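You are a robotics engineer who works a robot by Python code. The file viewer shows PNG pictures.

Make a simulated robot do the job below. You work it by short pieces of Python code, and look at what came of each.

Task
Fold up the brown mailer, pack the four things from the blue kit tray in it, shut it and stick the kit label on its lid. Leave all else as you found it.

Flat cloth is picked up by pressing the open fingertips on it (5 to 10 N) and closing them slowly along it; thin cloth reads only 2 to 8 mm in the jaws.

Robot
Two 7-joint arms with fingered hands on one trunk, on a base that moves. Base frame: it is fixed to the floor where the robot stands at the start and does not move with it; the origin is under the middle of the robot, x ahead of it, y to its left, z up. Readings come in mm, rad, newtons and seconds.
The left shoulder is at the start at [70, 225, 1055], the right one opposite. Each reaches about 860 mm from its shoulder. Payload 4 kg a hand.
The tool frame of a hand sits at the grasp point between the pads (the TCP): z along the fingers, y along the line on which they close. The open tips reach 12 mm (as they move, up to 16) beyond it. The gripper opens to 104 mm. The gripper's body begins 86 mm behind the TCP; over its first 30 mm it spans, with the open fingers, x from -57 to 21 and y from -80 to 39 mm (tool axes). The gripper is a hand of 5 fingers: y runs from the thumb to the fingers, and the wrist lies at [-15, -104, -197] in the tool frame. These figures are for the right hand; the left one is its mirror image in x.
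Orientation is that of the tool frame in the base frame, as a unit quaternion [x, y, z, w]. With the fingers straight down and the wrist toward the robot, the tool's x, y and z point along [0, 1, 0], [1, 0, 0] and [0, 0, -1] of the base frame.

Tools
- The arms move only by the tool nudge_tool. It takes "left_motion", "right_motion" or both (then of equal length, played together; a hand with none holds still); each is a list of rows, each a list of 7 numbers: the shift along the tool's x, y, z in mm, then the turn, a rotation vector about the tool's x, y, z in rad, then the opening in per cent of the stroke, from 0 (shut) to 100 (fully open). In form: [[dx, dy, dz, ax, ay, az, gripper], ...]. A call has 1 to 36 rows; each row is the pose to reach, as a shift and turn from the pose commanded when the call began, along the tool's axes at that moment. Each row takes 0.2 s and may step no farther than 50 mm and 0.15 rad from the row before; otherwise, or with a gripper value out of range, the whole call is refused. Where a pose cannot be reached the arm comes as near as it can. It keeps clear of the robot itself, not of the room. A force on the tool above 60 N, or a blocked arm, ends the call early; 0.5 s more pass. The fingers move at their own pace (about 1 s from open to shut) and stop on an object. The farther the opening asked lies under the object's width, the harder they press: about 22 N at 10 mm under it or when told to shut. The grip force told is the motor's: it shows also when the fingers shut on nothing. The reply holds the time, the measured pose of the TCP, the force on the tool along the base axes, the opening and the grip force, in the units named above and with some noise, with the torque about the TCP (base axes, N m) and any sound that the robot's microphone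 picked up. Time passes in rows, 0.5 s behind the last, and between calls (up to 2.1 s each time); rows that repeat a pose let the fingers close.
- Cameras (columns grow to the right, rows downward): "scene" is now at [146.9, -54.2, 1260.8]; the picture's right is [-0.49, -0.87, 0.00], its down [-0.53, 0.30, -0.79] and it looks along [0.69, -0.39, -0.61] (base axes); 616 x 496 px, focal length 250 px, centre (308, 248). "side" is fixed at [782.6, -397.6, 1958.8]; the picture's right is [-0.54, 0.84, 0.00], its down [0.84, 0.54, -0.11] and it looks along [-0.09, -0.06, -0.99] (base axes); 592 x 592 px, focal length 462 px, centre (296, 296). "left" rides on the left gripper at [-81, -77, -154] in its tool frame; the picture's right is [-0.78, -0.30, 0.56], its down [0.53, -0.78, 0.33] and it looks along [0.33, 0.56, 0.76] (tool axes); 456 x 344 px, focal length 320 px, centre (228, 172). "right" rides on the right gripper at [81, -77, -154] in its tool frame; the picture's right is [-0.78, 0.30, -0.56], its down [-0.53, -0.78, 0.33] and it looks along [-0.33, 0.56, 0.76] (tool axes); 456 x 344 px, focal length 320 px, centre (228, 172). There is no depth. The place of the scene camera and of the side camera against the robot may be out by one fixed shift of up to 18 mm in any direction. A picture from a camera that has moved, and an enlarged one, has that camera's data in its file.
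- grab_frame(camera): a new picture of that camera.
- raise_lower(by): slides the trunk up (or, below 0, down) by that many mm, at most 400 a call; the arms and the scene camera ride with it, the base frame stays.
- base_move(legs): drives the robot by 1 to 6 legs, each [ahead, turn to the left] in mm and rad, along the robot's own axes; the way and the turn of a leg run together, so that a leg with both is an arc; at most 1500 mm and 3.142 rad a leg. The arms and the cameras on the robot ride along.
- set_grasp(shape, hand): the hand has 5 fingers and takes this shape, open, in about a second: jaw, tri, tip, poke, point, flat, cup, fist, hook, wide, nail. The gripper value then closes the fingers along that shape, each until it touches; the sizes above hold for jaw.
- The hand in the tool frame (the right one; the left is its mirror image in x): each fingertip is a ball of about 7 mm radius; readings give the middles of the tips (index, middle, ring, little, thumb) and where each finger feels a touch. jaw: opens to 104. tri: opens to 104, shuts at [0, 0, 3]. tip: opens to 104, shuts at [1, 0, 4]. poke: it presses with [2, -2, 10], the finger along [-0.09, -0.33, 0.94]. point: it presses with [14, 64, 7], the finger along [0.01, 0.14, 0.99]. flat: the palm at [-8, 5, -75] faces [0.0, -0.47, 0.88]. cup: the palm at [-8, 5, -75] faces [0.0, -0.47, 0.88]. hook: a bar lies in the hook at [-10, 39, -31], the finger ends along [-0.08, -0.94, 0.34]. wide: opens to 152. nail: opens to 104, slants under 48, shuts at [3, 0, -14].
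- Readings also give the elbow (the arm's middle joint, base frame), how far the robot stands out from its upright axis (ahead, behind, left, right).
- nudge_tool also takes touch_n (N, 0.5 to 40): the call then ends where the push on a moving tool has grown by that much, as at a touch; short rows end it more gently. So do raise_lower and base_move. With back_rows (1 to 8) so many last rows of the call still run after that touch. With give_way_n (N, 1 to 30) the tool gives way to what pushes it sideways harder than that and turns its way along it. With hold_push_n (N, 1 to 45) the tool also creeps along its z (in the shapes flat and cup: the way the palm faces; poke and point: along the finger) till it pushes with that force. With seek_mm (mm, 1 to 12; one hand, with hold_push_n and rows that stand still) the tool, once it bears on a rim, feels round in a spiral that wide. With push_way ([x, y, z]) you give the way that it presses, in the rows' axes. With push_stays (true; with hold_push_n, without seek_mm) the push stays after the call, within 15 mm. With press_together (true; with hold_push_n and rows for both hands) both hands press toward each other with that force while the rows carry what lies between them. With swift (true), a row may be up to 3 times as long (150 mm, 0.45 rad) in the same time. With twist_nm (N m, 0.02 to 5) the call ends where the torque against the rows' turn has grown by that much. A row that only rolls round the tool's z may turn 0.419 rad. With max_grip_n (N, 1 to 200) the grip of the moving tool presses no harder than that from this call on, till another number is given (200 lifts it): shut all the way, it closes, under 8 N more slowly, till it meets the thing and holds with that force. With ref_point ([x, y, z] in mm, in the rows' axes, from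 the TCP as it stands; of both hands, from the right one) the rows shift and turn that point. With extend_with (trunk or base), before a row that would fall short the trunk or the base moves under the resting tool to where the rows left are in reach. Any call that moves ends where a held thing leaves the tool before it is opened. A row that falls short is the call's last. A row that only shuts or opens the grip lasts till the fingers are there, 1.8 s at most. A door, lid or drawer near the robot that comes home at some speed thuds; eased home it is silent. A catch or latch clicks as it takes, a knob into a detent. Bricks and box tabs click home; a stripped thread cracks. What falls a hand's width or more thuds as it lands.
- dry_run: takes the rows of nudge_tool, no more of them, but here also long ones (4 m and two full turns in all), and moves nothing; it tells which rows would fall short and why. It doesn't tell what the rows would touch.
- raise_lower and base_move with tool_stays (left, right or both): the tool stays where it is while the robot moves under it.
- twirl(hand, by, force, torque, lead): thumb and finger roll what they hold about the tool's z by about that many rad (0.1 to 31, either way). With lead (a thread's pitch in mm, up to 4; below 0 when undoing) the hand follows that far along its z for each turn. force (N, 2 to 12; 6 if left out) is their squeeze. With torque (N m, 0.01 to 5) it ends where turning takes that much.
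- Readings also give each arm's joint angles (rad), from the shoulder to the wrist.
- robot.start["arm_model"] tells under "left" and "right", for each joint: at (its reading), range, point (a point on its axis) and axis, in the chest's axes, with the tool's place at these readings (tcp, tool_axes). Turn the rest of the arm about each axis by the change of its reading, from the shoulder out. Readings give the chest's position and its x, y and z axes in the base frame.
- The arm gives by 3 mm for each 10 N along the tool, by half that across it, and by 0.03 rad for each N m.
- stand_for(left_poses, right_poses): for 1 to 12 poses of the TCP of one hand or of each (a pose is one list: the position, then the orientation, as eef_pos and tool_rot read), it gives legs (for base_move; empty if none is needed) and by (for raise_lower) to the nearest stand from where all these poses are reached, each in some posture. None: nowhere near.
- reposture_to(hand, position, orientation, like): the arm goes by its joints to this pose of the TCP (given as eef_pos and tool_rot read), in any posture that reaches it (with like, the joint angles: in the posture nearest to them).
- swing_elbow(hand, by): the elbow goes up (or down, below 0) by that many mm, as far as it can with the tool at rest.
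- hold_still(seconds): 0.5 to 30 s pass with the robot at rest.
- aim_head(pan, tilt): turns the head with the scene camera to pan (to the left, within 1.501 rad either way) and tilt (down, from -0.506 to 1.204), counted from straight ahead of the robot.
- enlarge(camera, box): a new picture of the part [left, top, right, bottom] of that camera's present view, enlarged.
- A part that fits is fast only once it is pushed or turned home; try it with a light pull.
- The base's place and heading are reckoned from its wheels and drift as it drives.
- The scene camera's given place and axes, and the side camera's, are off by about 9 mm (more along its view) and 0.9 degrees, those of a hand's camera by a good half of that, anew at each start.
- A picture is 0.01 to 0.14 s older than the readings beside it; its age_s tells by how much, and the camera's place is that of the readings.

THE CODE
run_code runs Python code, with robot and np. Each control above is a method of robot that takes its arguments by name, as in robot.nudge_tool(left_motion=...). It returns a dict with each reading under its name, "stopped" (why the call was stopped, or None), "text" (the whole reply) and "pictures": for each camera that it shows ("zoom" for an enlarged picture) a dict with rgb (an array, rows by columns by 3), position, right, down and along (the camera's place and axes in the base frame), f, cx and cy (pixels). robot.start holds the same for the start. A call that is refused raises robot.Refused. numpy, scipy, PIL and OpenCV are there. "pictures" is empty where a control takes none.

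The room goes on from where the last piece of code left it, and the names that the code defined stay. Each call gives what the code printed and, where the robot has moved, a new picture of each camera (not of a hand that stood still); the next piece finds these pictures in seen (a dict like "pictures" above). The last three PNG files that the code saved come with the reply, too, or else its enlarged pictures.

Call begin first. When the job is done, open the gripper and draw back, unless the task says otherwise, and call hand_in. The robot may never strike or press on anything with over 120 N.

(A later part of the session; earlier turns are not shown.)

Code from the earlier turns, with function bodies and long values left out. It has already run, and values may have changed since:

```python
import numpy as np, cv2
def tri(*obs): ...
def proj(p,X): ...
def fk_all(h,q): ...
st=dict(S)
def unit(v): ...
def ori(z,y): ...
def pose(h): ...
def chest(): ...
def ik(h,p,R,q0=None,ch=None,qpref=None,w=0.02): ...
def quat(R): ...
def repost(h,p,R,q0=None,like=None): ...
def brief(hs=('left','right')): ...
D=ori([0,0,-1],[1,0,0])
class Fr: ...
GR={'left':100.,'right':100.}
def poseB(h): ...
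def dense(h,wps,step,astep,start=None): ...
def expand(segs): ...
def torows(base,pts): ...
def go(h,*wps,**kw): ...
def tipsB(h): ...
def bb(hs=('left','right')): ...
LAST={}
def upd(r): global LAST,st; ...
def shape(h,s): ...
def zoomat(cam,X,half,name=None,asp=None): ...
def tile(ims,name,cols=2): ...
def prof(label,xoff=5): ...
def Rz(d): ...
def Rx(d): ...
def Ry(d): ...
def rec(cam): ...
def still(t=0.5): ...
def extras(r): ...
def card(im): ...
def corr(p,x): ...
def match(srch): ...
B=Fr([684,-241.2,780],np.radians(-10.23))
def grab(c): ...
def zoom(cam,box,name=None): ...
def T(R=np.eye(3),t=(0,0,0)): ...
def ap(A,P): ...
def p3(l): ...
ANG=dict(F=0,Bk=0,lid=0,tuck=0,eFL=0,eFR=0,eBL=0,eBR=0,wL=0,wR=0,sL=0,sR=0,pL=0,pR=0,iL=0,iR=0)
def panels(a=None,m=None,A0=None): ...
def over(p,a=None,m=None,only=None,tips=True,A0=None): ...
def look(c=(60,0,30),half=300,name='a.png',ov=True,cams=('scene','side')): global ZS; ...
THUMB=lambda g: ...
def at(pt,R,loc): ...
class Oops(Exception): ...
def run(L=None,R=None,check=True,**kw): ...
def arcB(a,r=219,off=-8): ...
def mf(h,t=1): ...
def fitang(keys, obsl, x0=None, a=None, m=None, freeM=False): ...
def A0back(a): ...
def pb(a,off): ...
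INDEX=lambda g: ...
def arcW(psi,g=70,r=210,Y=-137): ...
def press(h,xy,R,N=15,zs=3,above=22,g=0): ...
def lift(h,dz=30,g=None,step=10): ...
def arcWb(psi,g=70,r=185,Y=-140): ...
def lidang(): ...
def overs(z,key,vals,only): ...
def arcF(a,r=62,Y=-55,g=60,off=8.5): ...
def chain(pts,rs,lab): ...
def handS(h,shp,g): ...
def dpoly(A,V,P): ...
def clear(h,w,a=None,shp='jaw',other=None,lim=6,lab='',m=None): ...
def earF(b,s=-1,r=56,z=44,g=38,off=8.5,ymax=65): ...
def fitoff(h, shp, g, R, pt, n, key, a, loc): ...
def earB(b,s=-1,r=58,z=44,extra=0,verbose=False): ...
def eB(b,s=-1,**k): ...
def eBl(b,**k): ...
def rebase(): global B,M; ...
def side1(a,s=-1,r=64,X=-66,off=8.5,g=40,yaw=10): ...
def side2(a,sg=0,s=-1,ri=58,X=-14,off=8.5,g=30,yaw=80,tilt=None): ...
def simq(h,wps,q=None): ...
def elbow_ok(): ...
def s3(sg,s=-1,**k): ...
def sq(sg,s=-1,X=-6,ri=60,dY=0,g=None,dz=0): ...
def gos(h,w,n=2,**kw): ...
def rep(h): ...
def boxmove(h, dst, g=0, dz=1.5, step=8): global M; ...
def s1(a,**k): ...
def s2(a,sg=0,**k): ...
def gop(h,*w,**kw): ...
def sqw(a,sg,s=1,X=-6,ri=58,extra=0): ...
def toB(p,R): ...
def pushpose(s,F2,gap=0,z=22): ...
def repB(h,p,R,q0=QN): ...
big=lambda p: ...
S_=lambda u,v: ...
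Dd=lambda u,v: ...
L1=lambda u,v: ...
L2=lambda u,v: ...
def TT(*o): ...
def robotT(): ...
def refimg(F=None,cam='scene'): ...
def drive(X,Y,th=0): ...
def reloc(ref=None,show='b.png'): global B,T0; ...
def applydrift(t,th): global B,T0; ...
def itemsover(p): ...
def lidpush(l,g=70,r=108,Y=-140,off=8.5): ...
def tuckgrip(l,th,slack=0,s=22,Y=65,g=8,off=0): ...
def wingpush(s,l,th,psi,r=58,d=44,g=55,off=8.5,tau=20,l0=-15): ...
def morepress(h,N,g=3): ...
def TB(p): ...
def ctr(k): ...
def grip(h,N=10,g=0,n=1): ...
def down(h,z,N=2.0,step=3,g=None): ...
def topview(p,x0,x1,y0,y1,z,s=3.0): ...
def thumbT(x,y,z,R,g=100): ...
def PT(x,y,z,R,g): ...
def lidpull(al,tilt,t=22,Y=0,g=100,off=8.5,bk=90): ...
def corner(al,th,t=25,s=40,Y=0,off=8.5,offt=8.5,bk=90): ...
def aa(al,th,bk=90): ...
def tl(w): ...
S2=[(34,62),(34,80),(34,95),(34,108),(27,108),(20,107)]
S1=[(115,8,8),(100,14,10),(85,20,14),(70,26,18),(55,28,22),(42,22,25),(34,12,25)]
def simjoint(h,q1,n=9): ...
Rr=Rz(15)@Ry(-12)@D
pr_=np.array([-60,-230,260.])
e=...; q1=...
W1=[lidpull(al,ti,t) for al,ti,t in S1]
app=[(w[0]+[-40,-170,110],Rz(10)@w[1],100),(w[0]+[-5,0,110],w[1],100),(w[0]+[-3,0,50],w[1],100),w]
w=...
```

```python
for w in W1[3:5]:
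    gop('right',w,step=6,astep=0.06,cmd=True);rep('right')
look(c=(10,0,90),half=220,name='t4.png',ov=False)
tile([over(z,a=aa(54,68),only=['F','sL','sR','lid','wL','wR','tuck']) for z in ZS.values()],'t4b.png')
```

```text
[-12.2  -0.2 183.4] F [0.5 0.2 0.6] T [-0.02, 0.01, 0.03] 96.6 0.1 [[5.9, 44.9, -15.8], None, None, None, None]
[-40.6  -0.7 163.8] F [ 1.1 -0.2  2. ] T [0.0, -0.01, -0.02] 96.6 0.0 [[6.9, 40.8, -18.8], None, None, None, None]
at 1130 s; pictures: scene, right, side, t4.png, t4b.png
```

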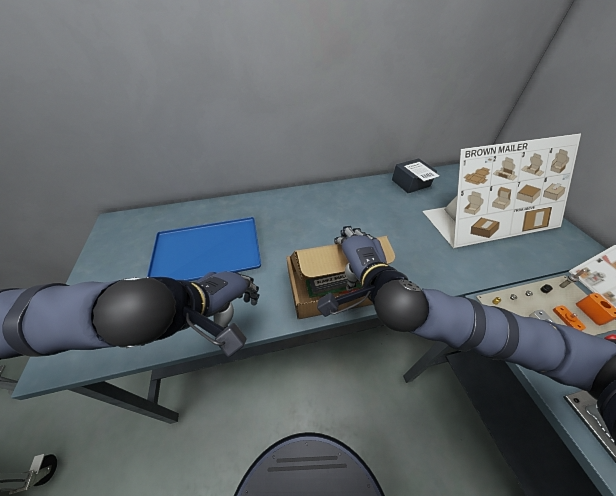

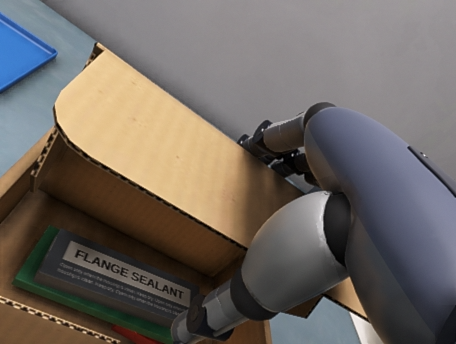

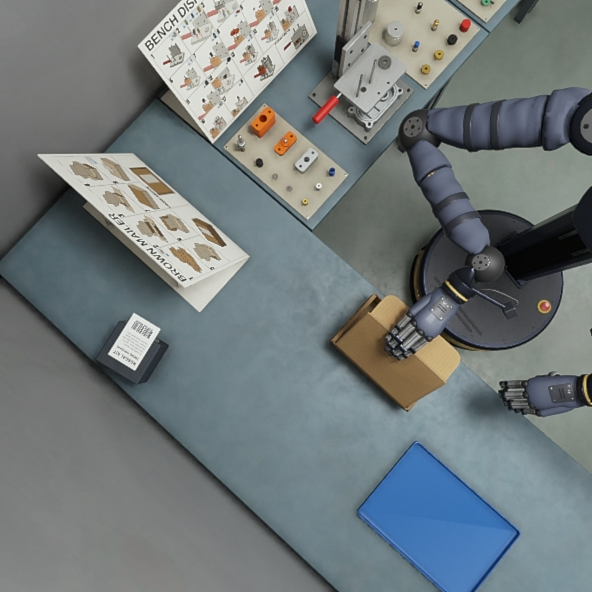

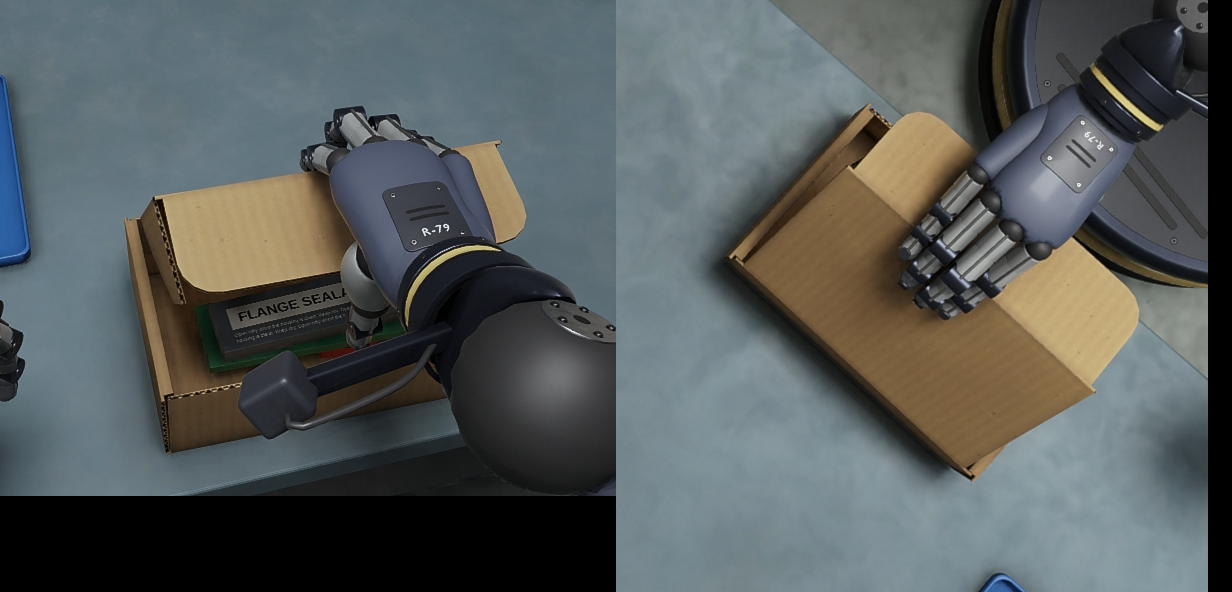

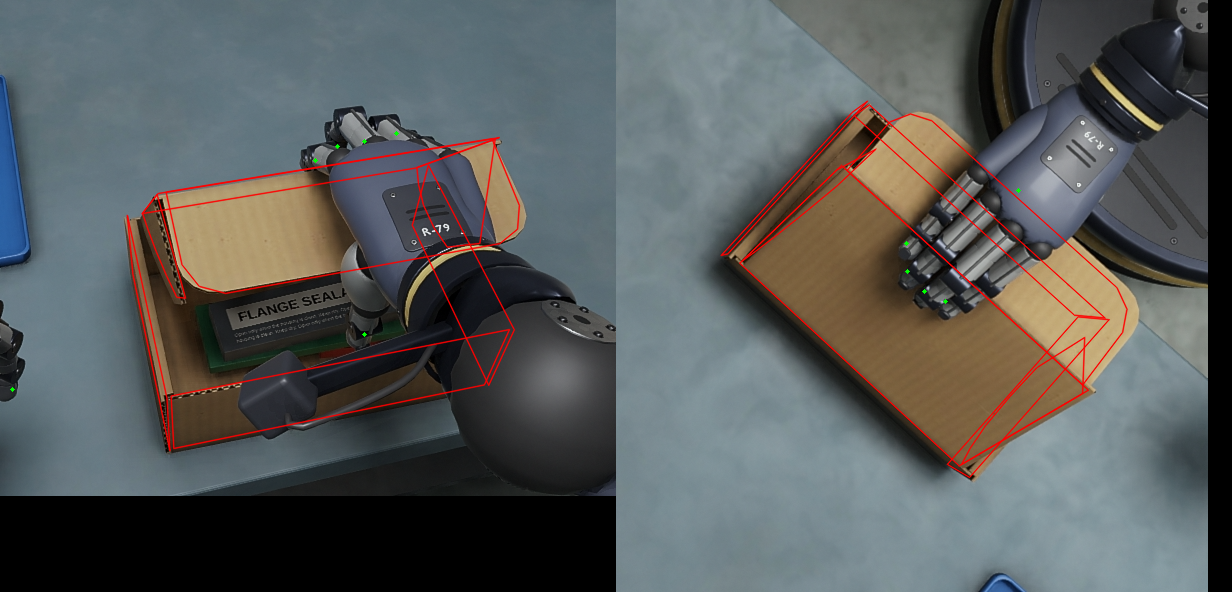

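```python
for w in W1[5:]:
    gop('right',w,step=6,astep=0.06,cmd=True);rep('right')
gop('left',(np.array([-20,250,130.]),Rz(-60)@Ry(-25)@D,3),step=30)
look(c=(10,0,90),half=220,name='t5.png',ov=False)
tile([over(z,a=aa(34,68),only=['F','sL','sR','lid','wL','wR','tuck']) for z in ZS.values()],'t5b.png')
RB=Rz(-75)@Ry(-25)@D
for X in (92,96,100):
    clear('left',(np.array([X,5,45.]),RB,3),a=aa(34,68),other=('jaw',100),lim=10,lab=str(X))
```

```text
[-64.1  -0.7 148.7] F [ 1.1 -1.2  0.5] T [0.04, -0.03, -0.04] 95.5 0.0 [[5.2, 45.0, 7.1], None, None, None, None]
[-77.2   1.2 145.4] F [0.9 0.2 0.5] T [-0.01, -0.04, -0.04] 95.7 0.2 [[4.4, 46.3, 9.2], None, None, None, None]
92 index-Bk -1; thumb-Bk -10; cam-lid -11; index-lid -1; thumb-lid -10; cam-tuck -3; cam-wL -11
96 index-Bk 3; thumb-Bk -7; cam-lid -10; index-lid 3; thumb-lid -7; cam-tuck -0; cam-wL -10
100 index-Bk 7; thumb-Bk -3; cam-lid -8; index-lid 7; thumb-lid -4; cam-tuck 2; cam-wL -9
at 1137 s; pictures: scene, right, left, side, t5.png, t5b.png
```

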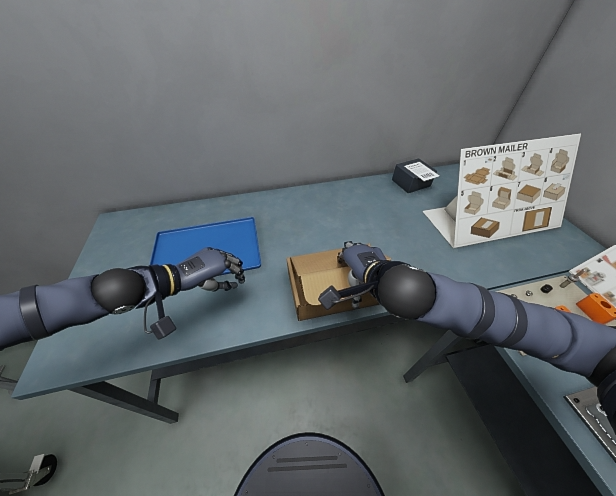

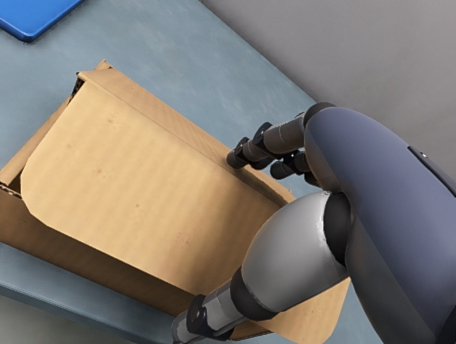

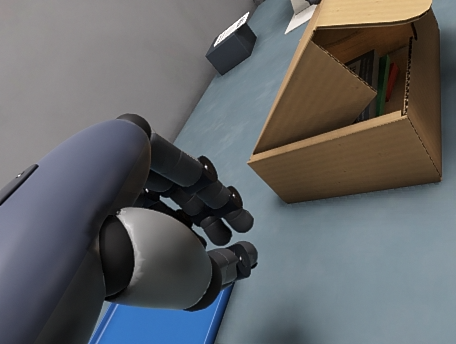

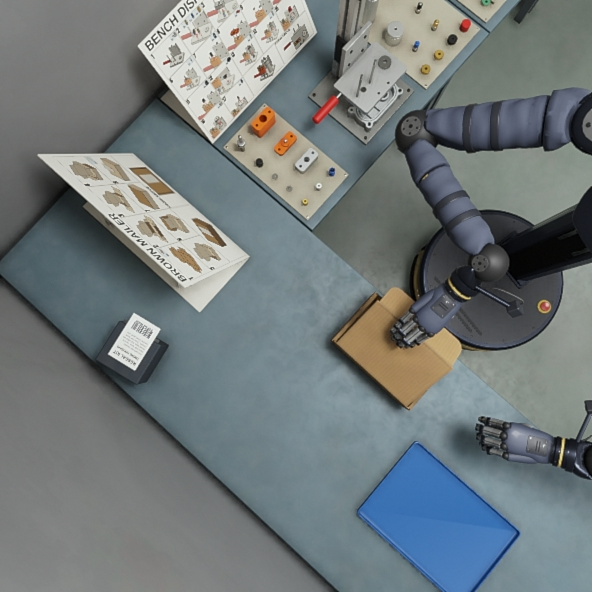

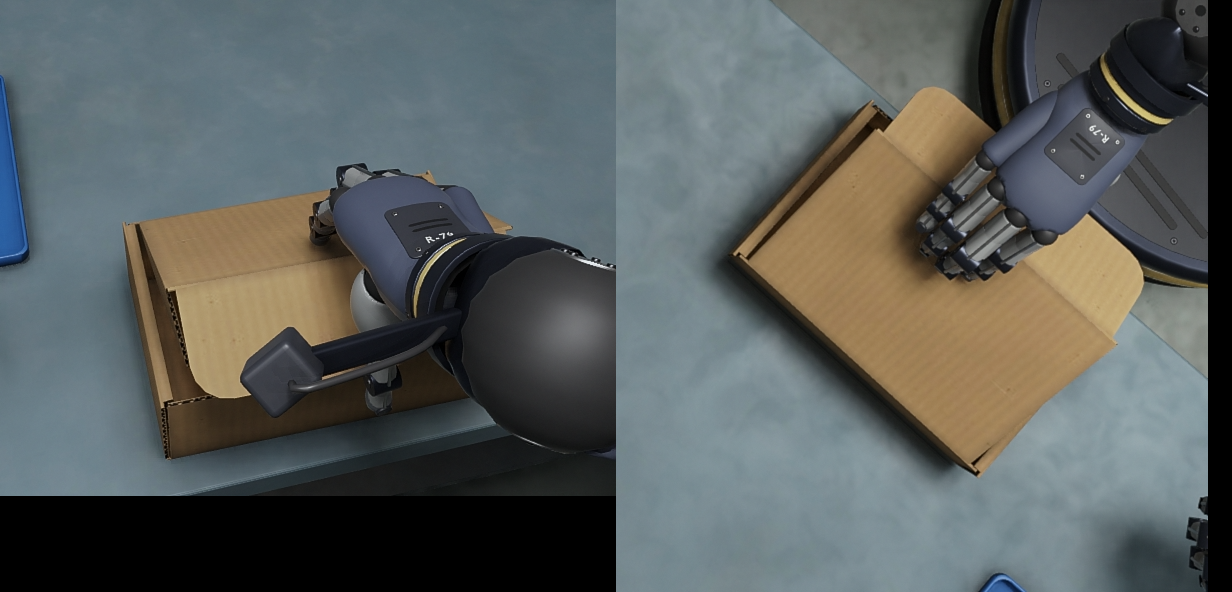

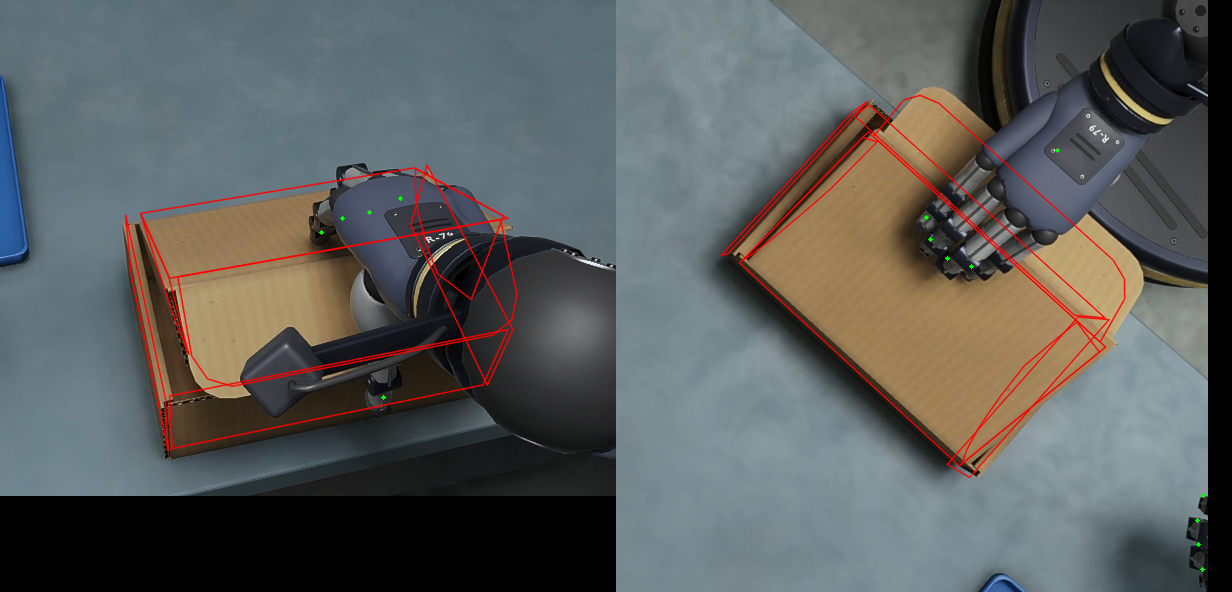

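```python
pl=grab('left');pr=grab('right')
zl=zoom('left',[220,0,456,215])
tile([zl['rgb'],over(zl,a=aa(34,68),m=[-5,0,0],only=['F','sL','Bk','lid','wL','tuck'],tips=False),over(pr,a=aa(34,68),m=[-5,0,0],only=['F','sL','Bk','lid','wL','tuck'])],'t6.png',3)
x=fitang(['lid','tuck'],[(ZS['scene'],'sL',1,165,404),(ZS['scene'],'sL',0,169,458),(ZS['scene'],'sL',2,125,225),(ZS['scene'],'lid',(150,110),167,288),(ZS['scene'],'lid',(150,-110),512,226),(ZS['scene'],'tuck',(70,84),218,398),
 (ZS['side'],'sR',1,257,101),(ZS['side'],'sR',2,117,254),(ZS['side'],'sL',2,363,475),(ZS['side'],'lid',(150,110),501,343),(ZS['side'],'lid',(150,-110),259,129),(ZS['side'],'tuck',(70,-84),319,87),(pr,'tuck',(70,84),31,212),(pr,'lid',(150,110),77,72)],x0=[56,68],a={'Bk':90},freeM=True)
```

```text
{'lid': 56.4, 'tuck': 69.0} [-5.2  2.7  0. ] res [-2.2  2.1 -3.1  0.3 -1.7 -4.   0.1 -0.4 -4.6  0.6 11.9 -2.   1.7 -2.2  2.1 -2.6 -1.9 -0.3 -3.2  0.5  1.2 -0.4 10.2 14.3  9.   6.8 -4.4 -1. ]
at 1140 s; pictures: t6.png
```

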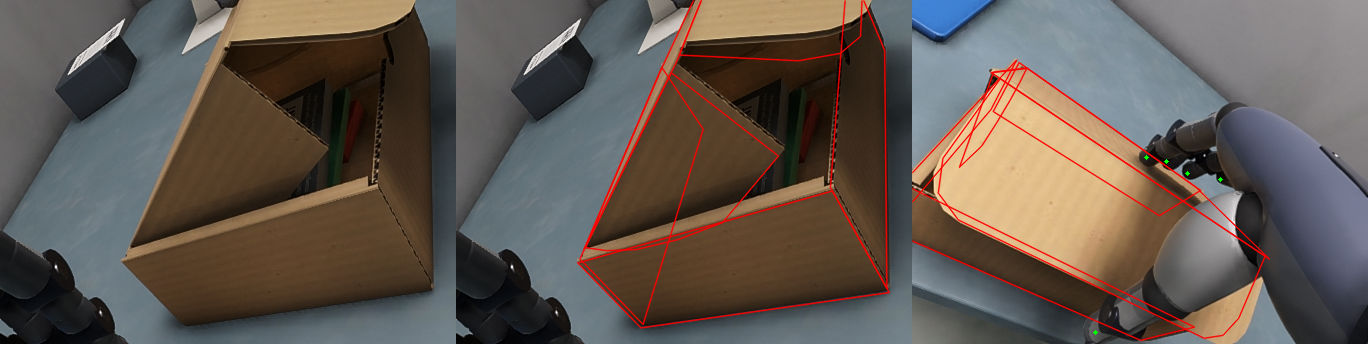

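```python
M=[-5,1,0];rebase();ANG.update(aa(35,62))
RB=Rz(-72)@Ry(-20)@D
wc=corner(34,108);wc2=corner(20,107)
for X in (90,94,98):
    for w in (None,wc,wc2):
        clear('left',(np.array([X,8,58.]),RB,3),other=('jaw',100) if w is None else ('jaw',w[2],w[0],w[1]),lim=12,lab=str(X))
pathB=[(np.array([90,220,130.]),RB,3),(np.array([125,100,110.]),RB,3),(np.array([118,12,85.]),RB,3),(np.array([110,8,58.]),RB,3)]
for w in pathB: clear('left',w,other=('jaw',100),lim=15,lab=str(w[0]))
go('left',*pathB,(np.array([92,8,58.]),RB,3),dry=True)
```

```text
box in table frame [-5.8 20.8  0. ] 0.0
90 index-Bk -1; thumb-Bk -8; cam-lid -5; index-lid 0; thumb-lid -7; cam-tuck -3; cam-wL -1
90 index-Bk -1; thumb-Bk -8; cam-lid -5; index-lid 0; thumb-lid -7; cam-tuck -3; cam-wL -1
90 index-Bk -1; thumb-Bk -8; cam-lid -5; index-lid 0; thumb-lid -7; cam-tuck -3; cam-wL -1
94 index-Bk 3; thumb-Bk -4; cam-lid -3; index-lid 4; thumb-lid -4; cam-tuck -2; cam-wL -0
94 index-Bk 3; thumb-Bk -4; cam-lid -3; index-lid 4; thumb-lid -4; cam-tuck -2; cam-wL -0
94 index-Bk 3; thumb-Bk -4; cam-lid -3; index-lid 4; thumb-lid -4; cam-tuck -2; cam-wL -0
98 index-Bk 7; thumb-Bk -0; cam-lid -1; index-lid 8; thumb-lid -1; cam-tuck 1; cam-wL 1
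98 index-Bk 7; thumb-Bk -0; cam-lid -1; index-lid 8; thumb-lid -1; cam-tuck 1; cam-wL 1
98 index-Bk 7; thumb-Bk -0; cam-lid -1; index-lid 8; thumb-lid -1; cam-tuck 1; cam-wL 1
[ 90. 220. 130.] 
[125. 100. 110.] 
[118.  12.  85.] 
[110.   8.  58.] thumb-Bk 11; cam-lid 6; thumb-lid 11; cam-tuck 9; cam-wL 7
  dry: every row is in reach
at 1142 s; pictures: scene, side
```

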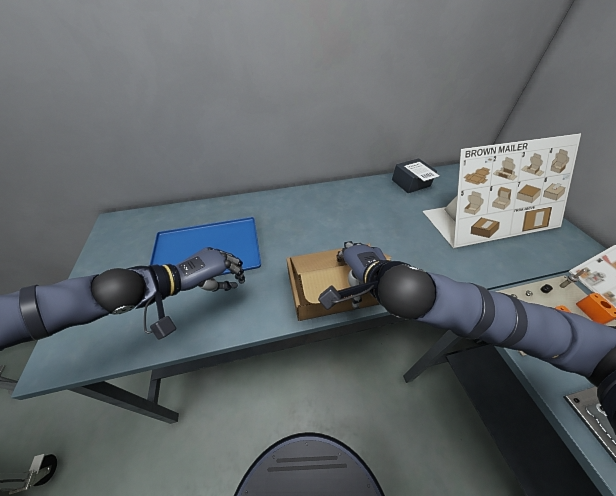

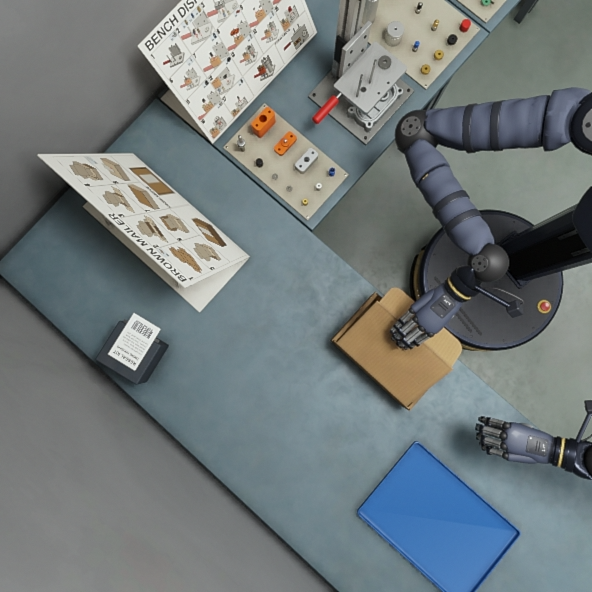

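```python
def firstcontact(R,Y,z,g=3):
    P,r,L=handS('left','jaw',g);A,V=panels()['Bk']
    for X in np.arange(125,80,-0.5):
        Q=np.array([X,Y,z])+P@R.T;d=dpoly(A,V,Q)-r
        if d.min()<1.5: i=d.argmin();return X,L[i],Q[i].round()
for yaw,tilt,roll,z in((-80,10,5,58),(-80,8,8,62),(-75,5,5,62),(-85,12,4,60),(-70,0,8,62)):
    R=Ry(roll)@Rz(yaw)@Ry(-tilt)@D
    X,l,q=firstcontact(R,0,z);print((yaw,tilt,roll,z),X,l,q)
    clear('left',(np.array([X,0,z]),R,3),other=('jaw',100),lim=25)
    qq,e,er,pts=ik('left',B.w([X+12,0,z]),B.R@R);print('   q',qq.round(2),round(e,1))
```

```text
(-80, 10, 5, 58) 92.5 index [88. -9. 56.]
 index-Bk 1; middle-Bk 18; thumb-Bk 2; index-lid 3; middle-lid 23; thumb-lid 2
   q [ 1.1 -0.  -1.1  0.6  1.6 -0.9 -0.9] 0.0
(-80, 8, 8, 62) 92.5 index [88. -9. 60.]
 index-Bk 1; middle-Bk 18; thumb-Bk 3; index-lid 4; middle-lid 23; thumb-lid 4
   q [ 1.1 -0.1 -1.1  0.5  1.6 -1.  -0.9] 0.0
(-75, 5, 5, 62) 92.0 thumb [89. 17. 75.]
 index-Bk 1; middle-Bk 18; thumb-Bk 1; index-lid 4; middle-lid 24; thumb-lid 1
   q [ 1.1 -0.  -1.2  0.7  1.5 -0.9 -0.7] 0.0
(-85, 12, 4, 60) 93.5 index [ 88. -13.  70.]
 index-Bk 1; middle-Bk 18; thumb-Bk 4; index-lid 2; middle-lid 21; thumb-lid 5
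   q [ 1.1 -0.  -1.   0.5  1.6 -1.  -1.1] 0.0
(-70, 0, 8, 62) 92.5 thumb [89. 16. 77.]
 index-Bk 2; middle-Bk 18; thumb-Bk 1; index-lid 7; thumb-lid 2
   q [ 1.2 -0.1 -1.2  0.5  1.5 -1.  -0.6] 0.0
at 1142 s; pictures: none, as the robot has not moved
```

```python
RB=Ry(3)@Rz(-76)@Ry(-8)@D
X,l,q=firstcontact(RB,3,58);print(X,l,q)
pathB=[(np.array([90,220,130.]),RB,3),(np.array([118,100,110.]),RB,3),(np.array([110,8,85.]),RB,3),(np.array([104,3,58.]),RB,3)]
for w in pathB+[(np.array([X,3,58.]),RB,3)]: clear('left',w,other=('jaw',100),lim=15,lab=str(w[0]))
gop('left',*pathB,step=22)
gop('left',(np.array([X,3,58.]),RB,3),step=3,cmd=True);still(0.5);bb()
print(st['right_fingertips'])
w=corner(35,62,t=26,s=42,offt=16)
gos('right',w,n=1,step=6,astep=0.06);still(0.6);rep('right');print(st['right_fingertips'])
look(c=(10,0,90),half=220,name='t7.png',ov=True)
```

```text
94.0 thumb [89. 24. 76.]
[ 90. 220. 130.] 
[118. 100. 110.] 
[110.   8.  85.] 
[104.   3.  58.] index-Bk 13; thumb-Bk 11; index-lid 15; thumb-lid 11
[94.  3. 58.] index-Bk 3; thumb-Bk 1; index-lid 5; thumb-lid 2
left pB [95.1  3.1 58.2] FB [0.2 0.4 0.3] open 2.2 g 0.0 q [1.47, 0.04, -2.16, 0.83, -0.46, 0.48, 2.15] elb [640.5, 135.9, 1162.3]
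right pB [-73.2  -1.5 146.9] FB [ 1.9 -0.2  0.6] open 95.4 g 0.0 q [0.79, 0.76, -1.14, 2.29, 0.27, -1.44, 1.14] elb [289.9, -439.0, 1036.2]
    right_touch [None, [-10.7, 54.1, 8.3], None, None, None]
[[5.7, 58.7, 1.0], [-10.9, 58.6, 4.0], [-28.0, 58.8, 0.5], [-43.0, 56.1, -18.5], [0.2, -59.6, 1.4]]
[-52.    0.6 159.6] F [-0.1  0.2  1.9] T [-0.01, -0.03, 0.0] 67.5 5.4 [[6.0, 35.1, 9.5], None, None, None, [-0.1, -32.8, 9.5]]
[[5.7, 39.5, 4.2], [-11.2, 47.5, 4.0], [-28.4, 41.7, -0.9], [-41.7, 41.2, -12.2], [-1.5, -35.8, 4.3]]
at 1153 s; pictures: scene, right, left, side, t7.png
```

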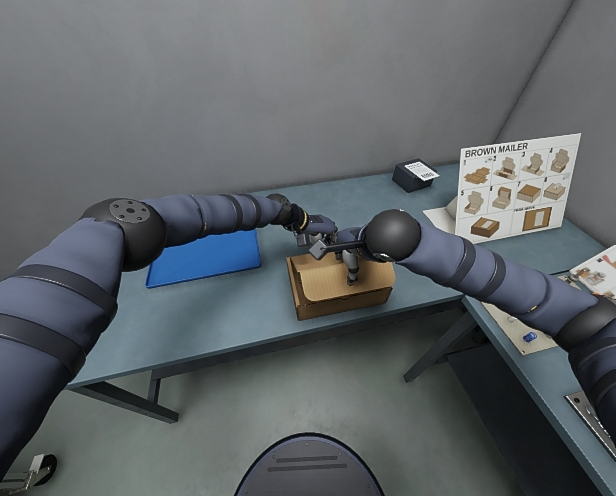

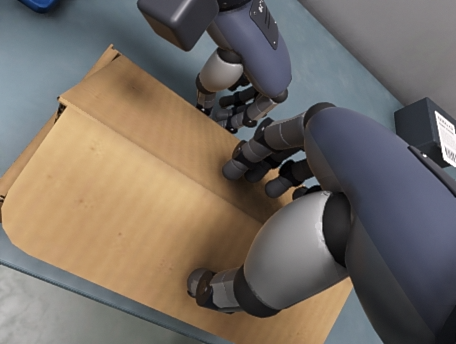

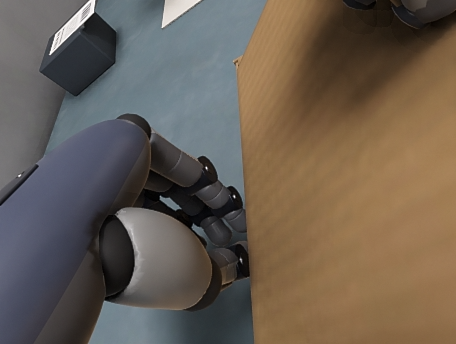

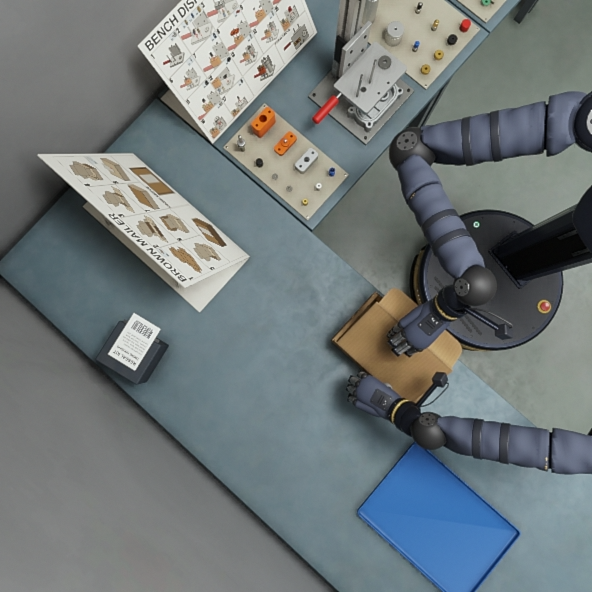

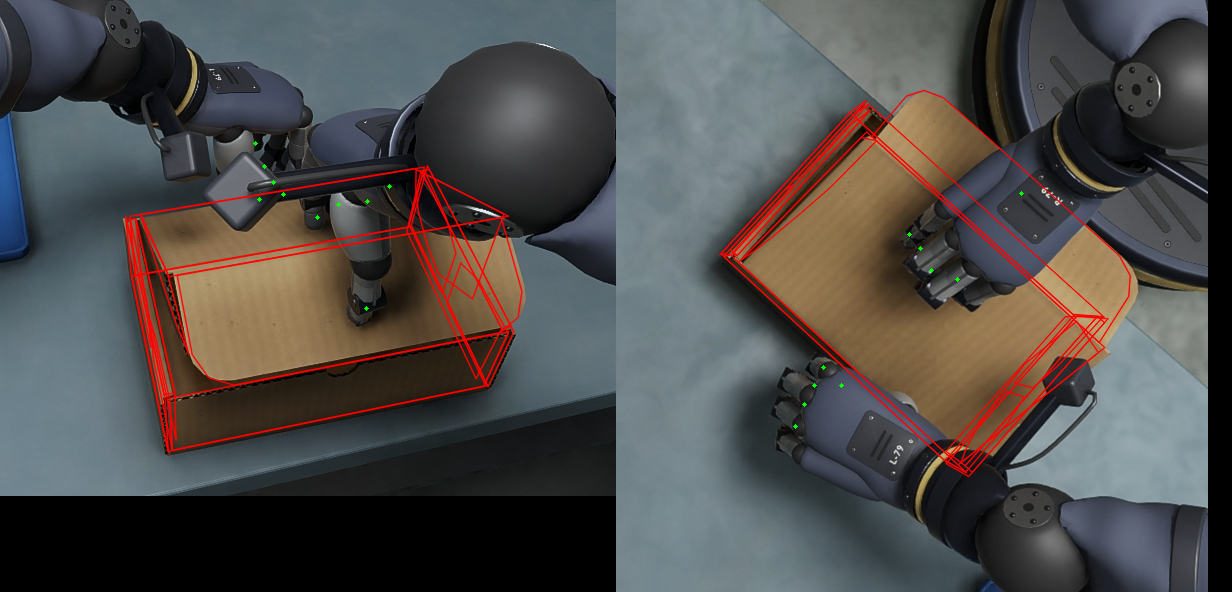

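```python
def crep():
    T_=tipsB('right');print('   thumb',T_[4],'idx',T_[0],'mid',T_[1],'| L',B.R.T@st['left_contact_force'],LAST.get('left_touch'))
for th in (75,88,98):
    w=corner(35,th,t=27,s=42,off=9.5,offt=9)
    gos('right',w,n=1,step=4,astep=0.05,cmd=True);still(0.5);print(th,round(w[2]),tl(w));rep('right');crep()
    P=panels(aa(35,th));print('   plan thumb',ap(P['tuck'][0],[42,0,-9]),'finger',ap(P['lid'][0],[123,0,-9.5]))
look(c=(10,0,90),half=200,name='t8.png',ov=False)
tile([over(z,a=aa(35,98),only=['F','sL','sR','lid','wL','wR','tuck']) for z in ZS.values()],'t8b.png')
```

```text
75 50 11.8
[-51.2   0.4 153.4] F [-0.6 -0.5  0.7] T [0.05, 0.03, 0.03] 49.5 0.3 [None, None, None, None, [-0.8, -25.9, 9.5]]
   thumb [-80.5   0.6 144.6] idx [-21.9   6.4 157.2] mid [-14.8  -9.  157.2] | L [-0.1 -0.3 -0.6] None
   plan thumb [-82.8   0.  143.2] finger [-17.3   0.  155.6]
88 47 20.0
[-50.7   0.8 149.9] F [-2.8 -0.4  1.3] T [-0.02, 0.11, 0.03] 50.3 0.1 [None, None, None, None, [-0.1, -30.6, 9.3]]
   thumb [-81.4   1.5 136. ] idx [-20.3   7.1 156.4] mid [-19.5  -9.8 156.5] | L [ 1.  -0.1 -0.6] [None, None, None, None, [-8.6, -21.8, -19.4]]
   plan thumb [-77.3   0.  135.2] finger [-17.3   0.  155.6]
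98 44 26.4
[-47.3   0.2 145.4] F [-2.9 -0.4  1.6] T [-0.02, 0.1, 0.03] 47.6 0.1 [None, None, None, None, [-0.3, -30.0, 8.4]]
   thumb [-76.3  -0.4 128.1] idx [-18.7   5.9 154.6] mid [-19.4 -10.4 154.6] | L [2.6 0.9 0.1] [None, None, None, None, [-7.6, -20.9, -19.4]]
   plan thumb [-72.   0. 130.] finger [-17.3   0.  155.6]
at 1158 s; pictures: scene, right, side, t8.png, t8b.png
```

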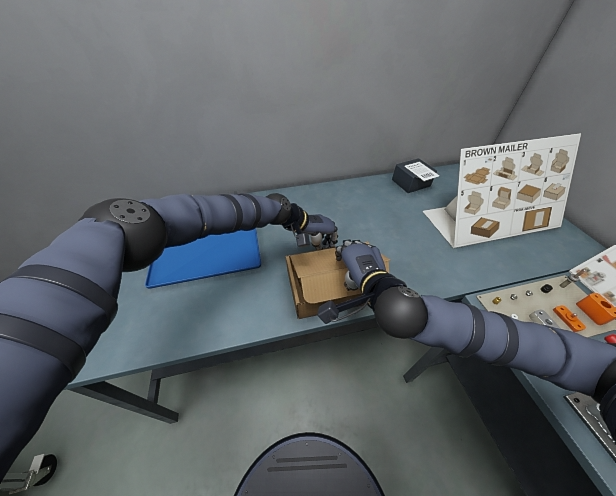

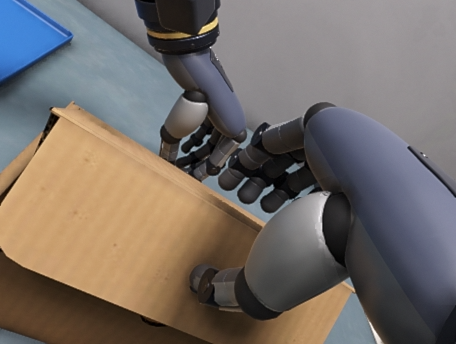

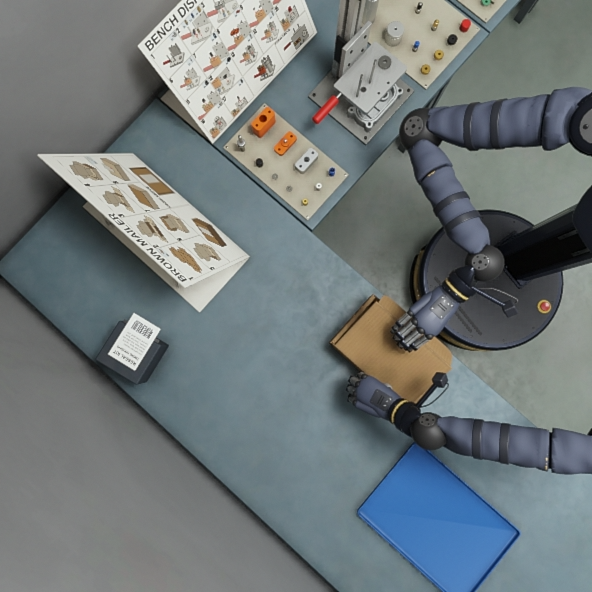

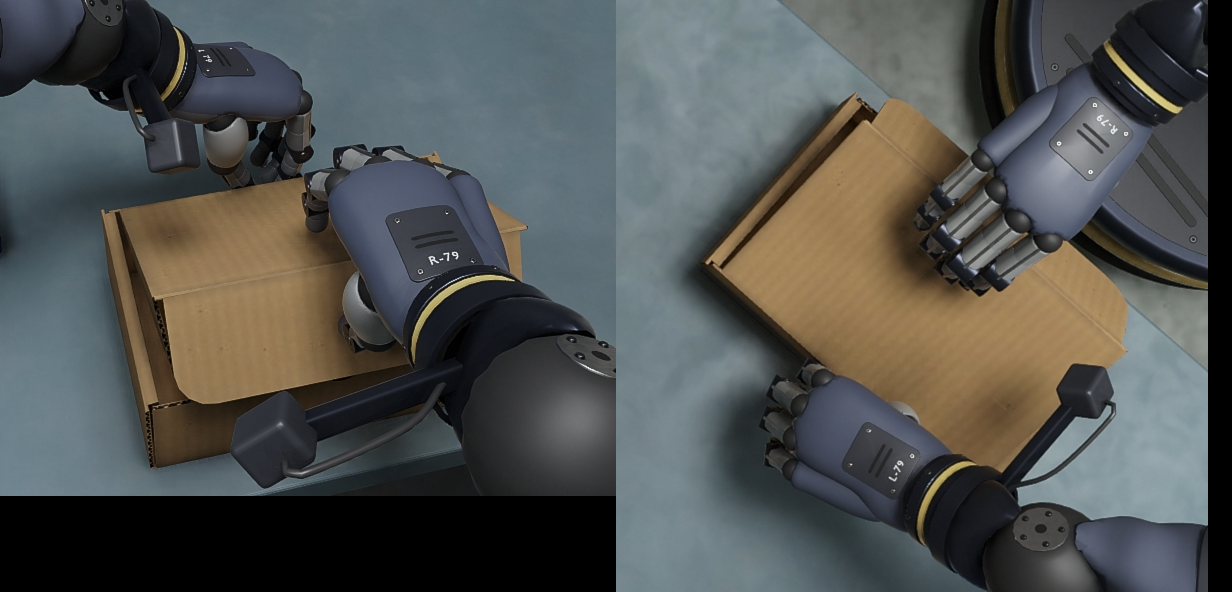

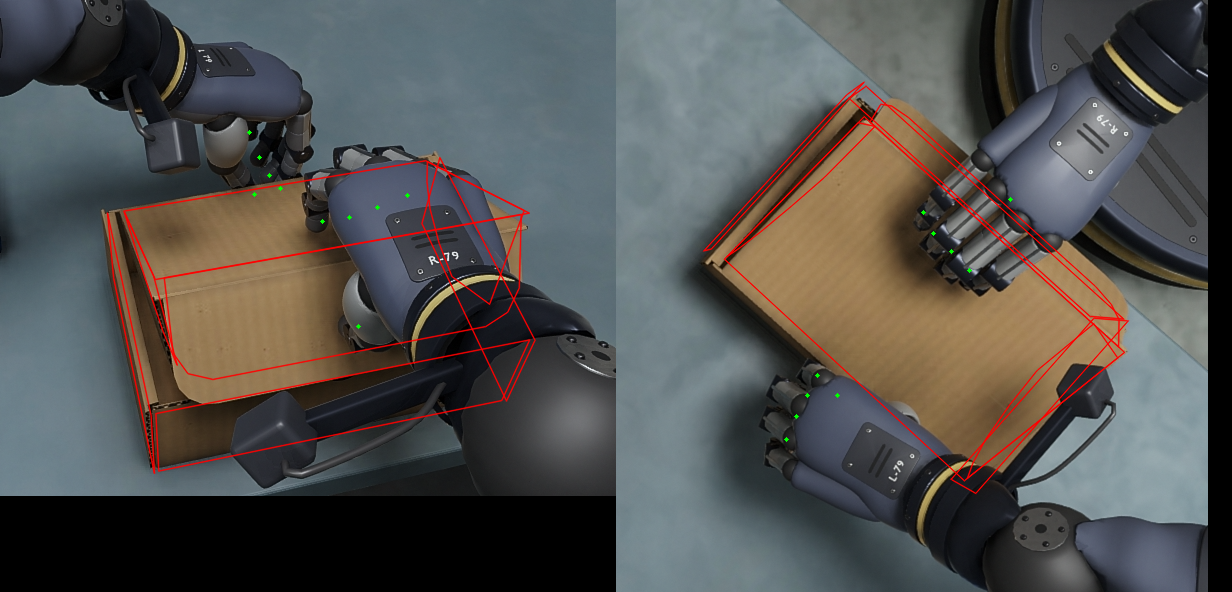

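```python
pr=grab('right')
zr=zoom('right',[0,80,240,261])
x=fitang(['lid','tuck'],[(ZS['scene'],'sL',1,146,406),(ZS['scene'],'sL',0,150,467),(ZS['scene'],'sL',2,102,210),(ZS['scene'],'lid',(150,110),152,297),(ZS['scene'],'lid',(150,-110),527,226),(ZS['scene'],'tuck',(70,84),199,404),
 (ZS['side'],'sR',1,239,93),(ZS['side'],'sR',2,89,263),(ZS['side'],'lid',(150,110),511,351),(ZS['side'],'lid',(150,-110),253,122),(pr,'lid',(150,110),50,109),(pr,'tuck',(70,84),15,262)],x0=[62,88],a={'Bk':90},freeM=True)
a_=dict(Bk=90,lid=x[0],tuck=x[1]);m_=list(x[2:])
P=panels(a_,m_);print('tip',ap(P['tuck'][0],[70,0,0]),'crease',ap(P['tuck'][0],[0,0,0]),'wall top',ap(P['F'][0],[75.3,0,0]))
A=P['tuck'][0];print('thumb in tuck frame',(tipsB('right')[4]-A[:3,3])@A[:3,:3])
tile([cv2.resize(over(pr,a=a_,m=m_,only=['F','sL','lid','tuck']),None,fx=1.35,fy=1.35),over(ZS['scene'],a=a_,m=m_,only=['F','sL','sR','lid','tuck'])],'t9.png')
```

```text
{'lid': 60.6, 'tuck': 87.0} [6.6 2.8 0.5] res [-0.1  2.3 -0.4 -0.9 -0.7 -2.2  0.4 -0.3 -6.5  1.7 13.3 -4.3  3.9 -0.7  2.5 -2.3 -3.9  0.5 -5.  -1.4 -6.6 -1.1 -0.9 -2.3]
tip [-83.6   2.   91.8] crease [-46.1   2.3 150.9] wall top [-71.4   2.1  76.8]
thumb in tuck frame [ 35.4  -2.5 -13.3]
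at 1158 s; pictures: t9.png
```

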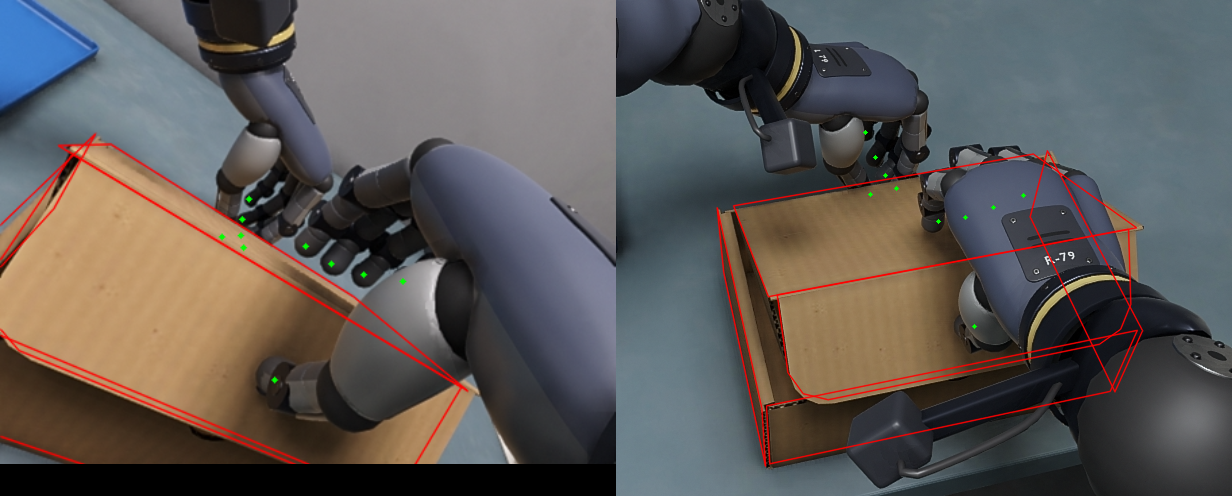

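```python
M=[6,2,0.5]
def corner2(al,th,s=36,offt=13,gap=9.5,Y=2):
    P=panels(aa(al,th));Tc=ap(P['tuck'][0],[s,Y-M[1],-offt]);A=P['lid'][0]
    ft=np.array(st['right_fingertips']);tl_=ft[4];fl=(ft[0]+ft[1])/2
    best=None
    for t in np.arange(0,80,0.25):
        R=Ry(-t)@D;p=Tc-R@tl_;f=p+R@fl;d=-((f-A[:3,3])@A[:3,2])
        if best is None or abs(d-gap)<best[0]: best=(abs(d-gap),p,R,t,Tc,f)
    print('   tilt',best[3],'thumb',best[4],'finger',best[5],'tip',ap(P['tuck'][0],[70,0,0]))
    return (best[1],best[2],GR['right'])
for al,th in((30,97),(30.5,108)):
    w=corner2(al,th,gap=11)
    gos('right',w,n=1,step=3,astep=0.05);still(0.5);rep('right');crep()
look(c=(10,0,90),half=200,name='t10.png',ov=False)
pr=grab('right')
tile([cv2.resize(over(pr,a=aa(30.5,108),only=['F','sL','lid','tuck']),None,fx=1.35,fy=1.35),over(ZS['scene'],a=aa(30.5,108),only=['F','sL','sR','lid','tuck'])],'t10b.png')
```

```text
tilt 21.25 thumb [-71.9   1.3 124.2] finger [-12.6  -0.3 145.9] tip [-73.3   1.3  87.9]
[-41.6   1.6 138.8] F [-5.  -1.4  2.1] T [-0.01, 0.1, 0.02] 45.7 0.0 [None, None, None, None, [-1.5, -25.5, 7.1]]
   thumb [-67.7   1.1 125.2] idx [-12.4   7.6 145.4] mid [-13.   -8.7 145.4] | L [ 3.6  0.  -0.1] [None, None, None, None, [-7.7, -20.9, -19.4]]
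   tilt 27.5 thumb [-65.7   1.4 121.1] finger [-13.4  -0.6 147.5] tip [-60.4   1.4  85.1]
[-41.4   0.3 137.9] F [-4.  -0.8  1.9] T [-0.02, 0.13, -0.01] 45.6 0.1 [None, None, None, None, [0.2, -26.2, 6.7]]
   thumb [-67.4   0.4 120.8] idx [-13.1   5.9 147.8] mid [-12.7 -11.4 148.7] | L [ 3.6  0.7 -0.2] [None, None, None, None, [-8.2, -22.2, -19.6]]
at 1161 s; pictures: scene, right, left, side, t10.png, t10b.png
```

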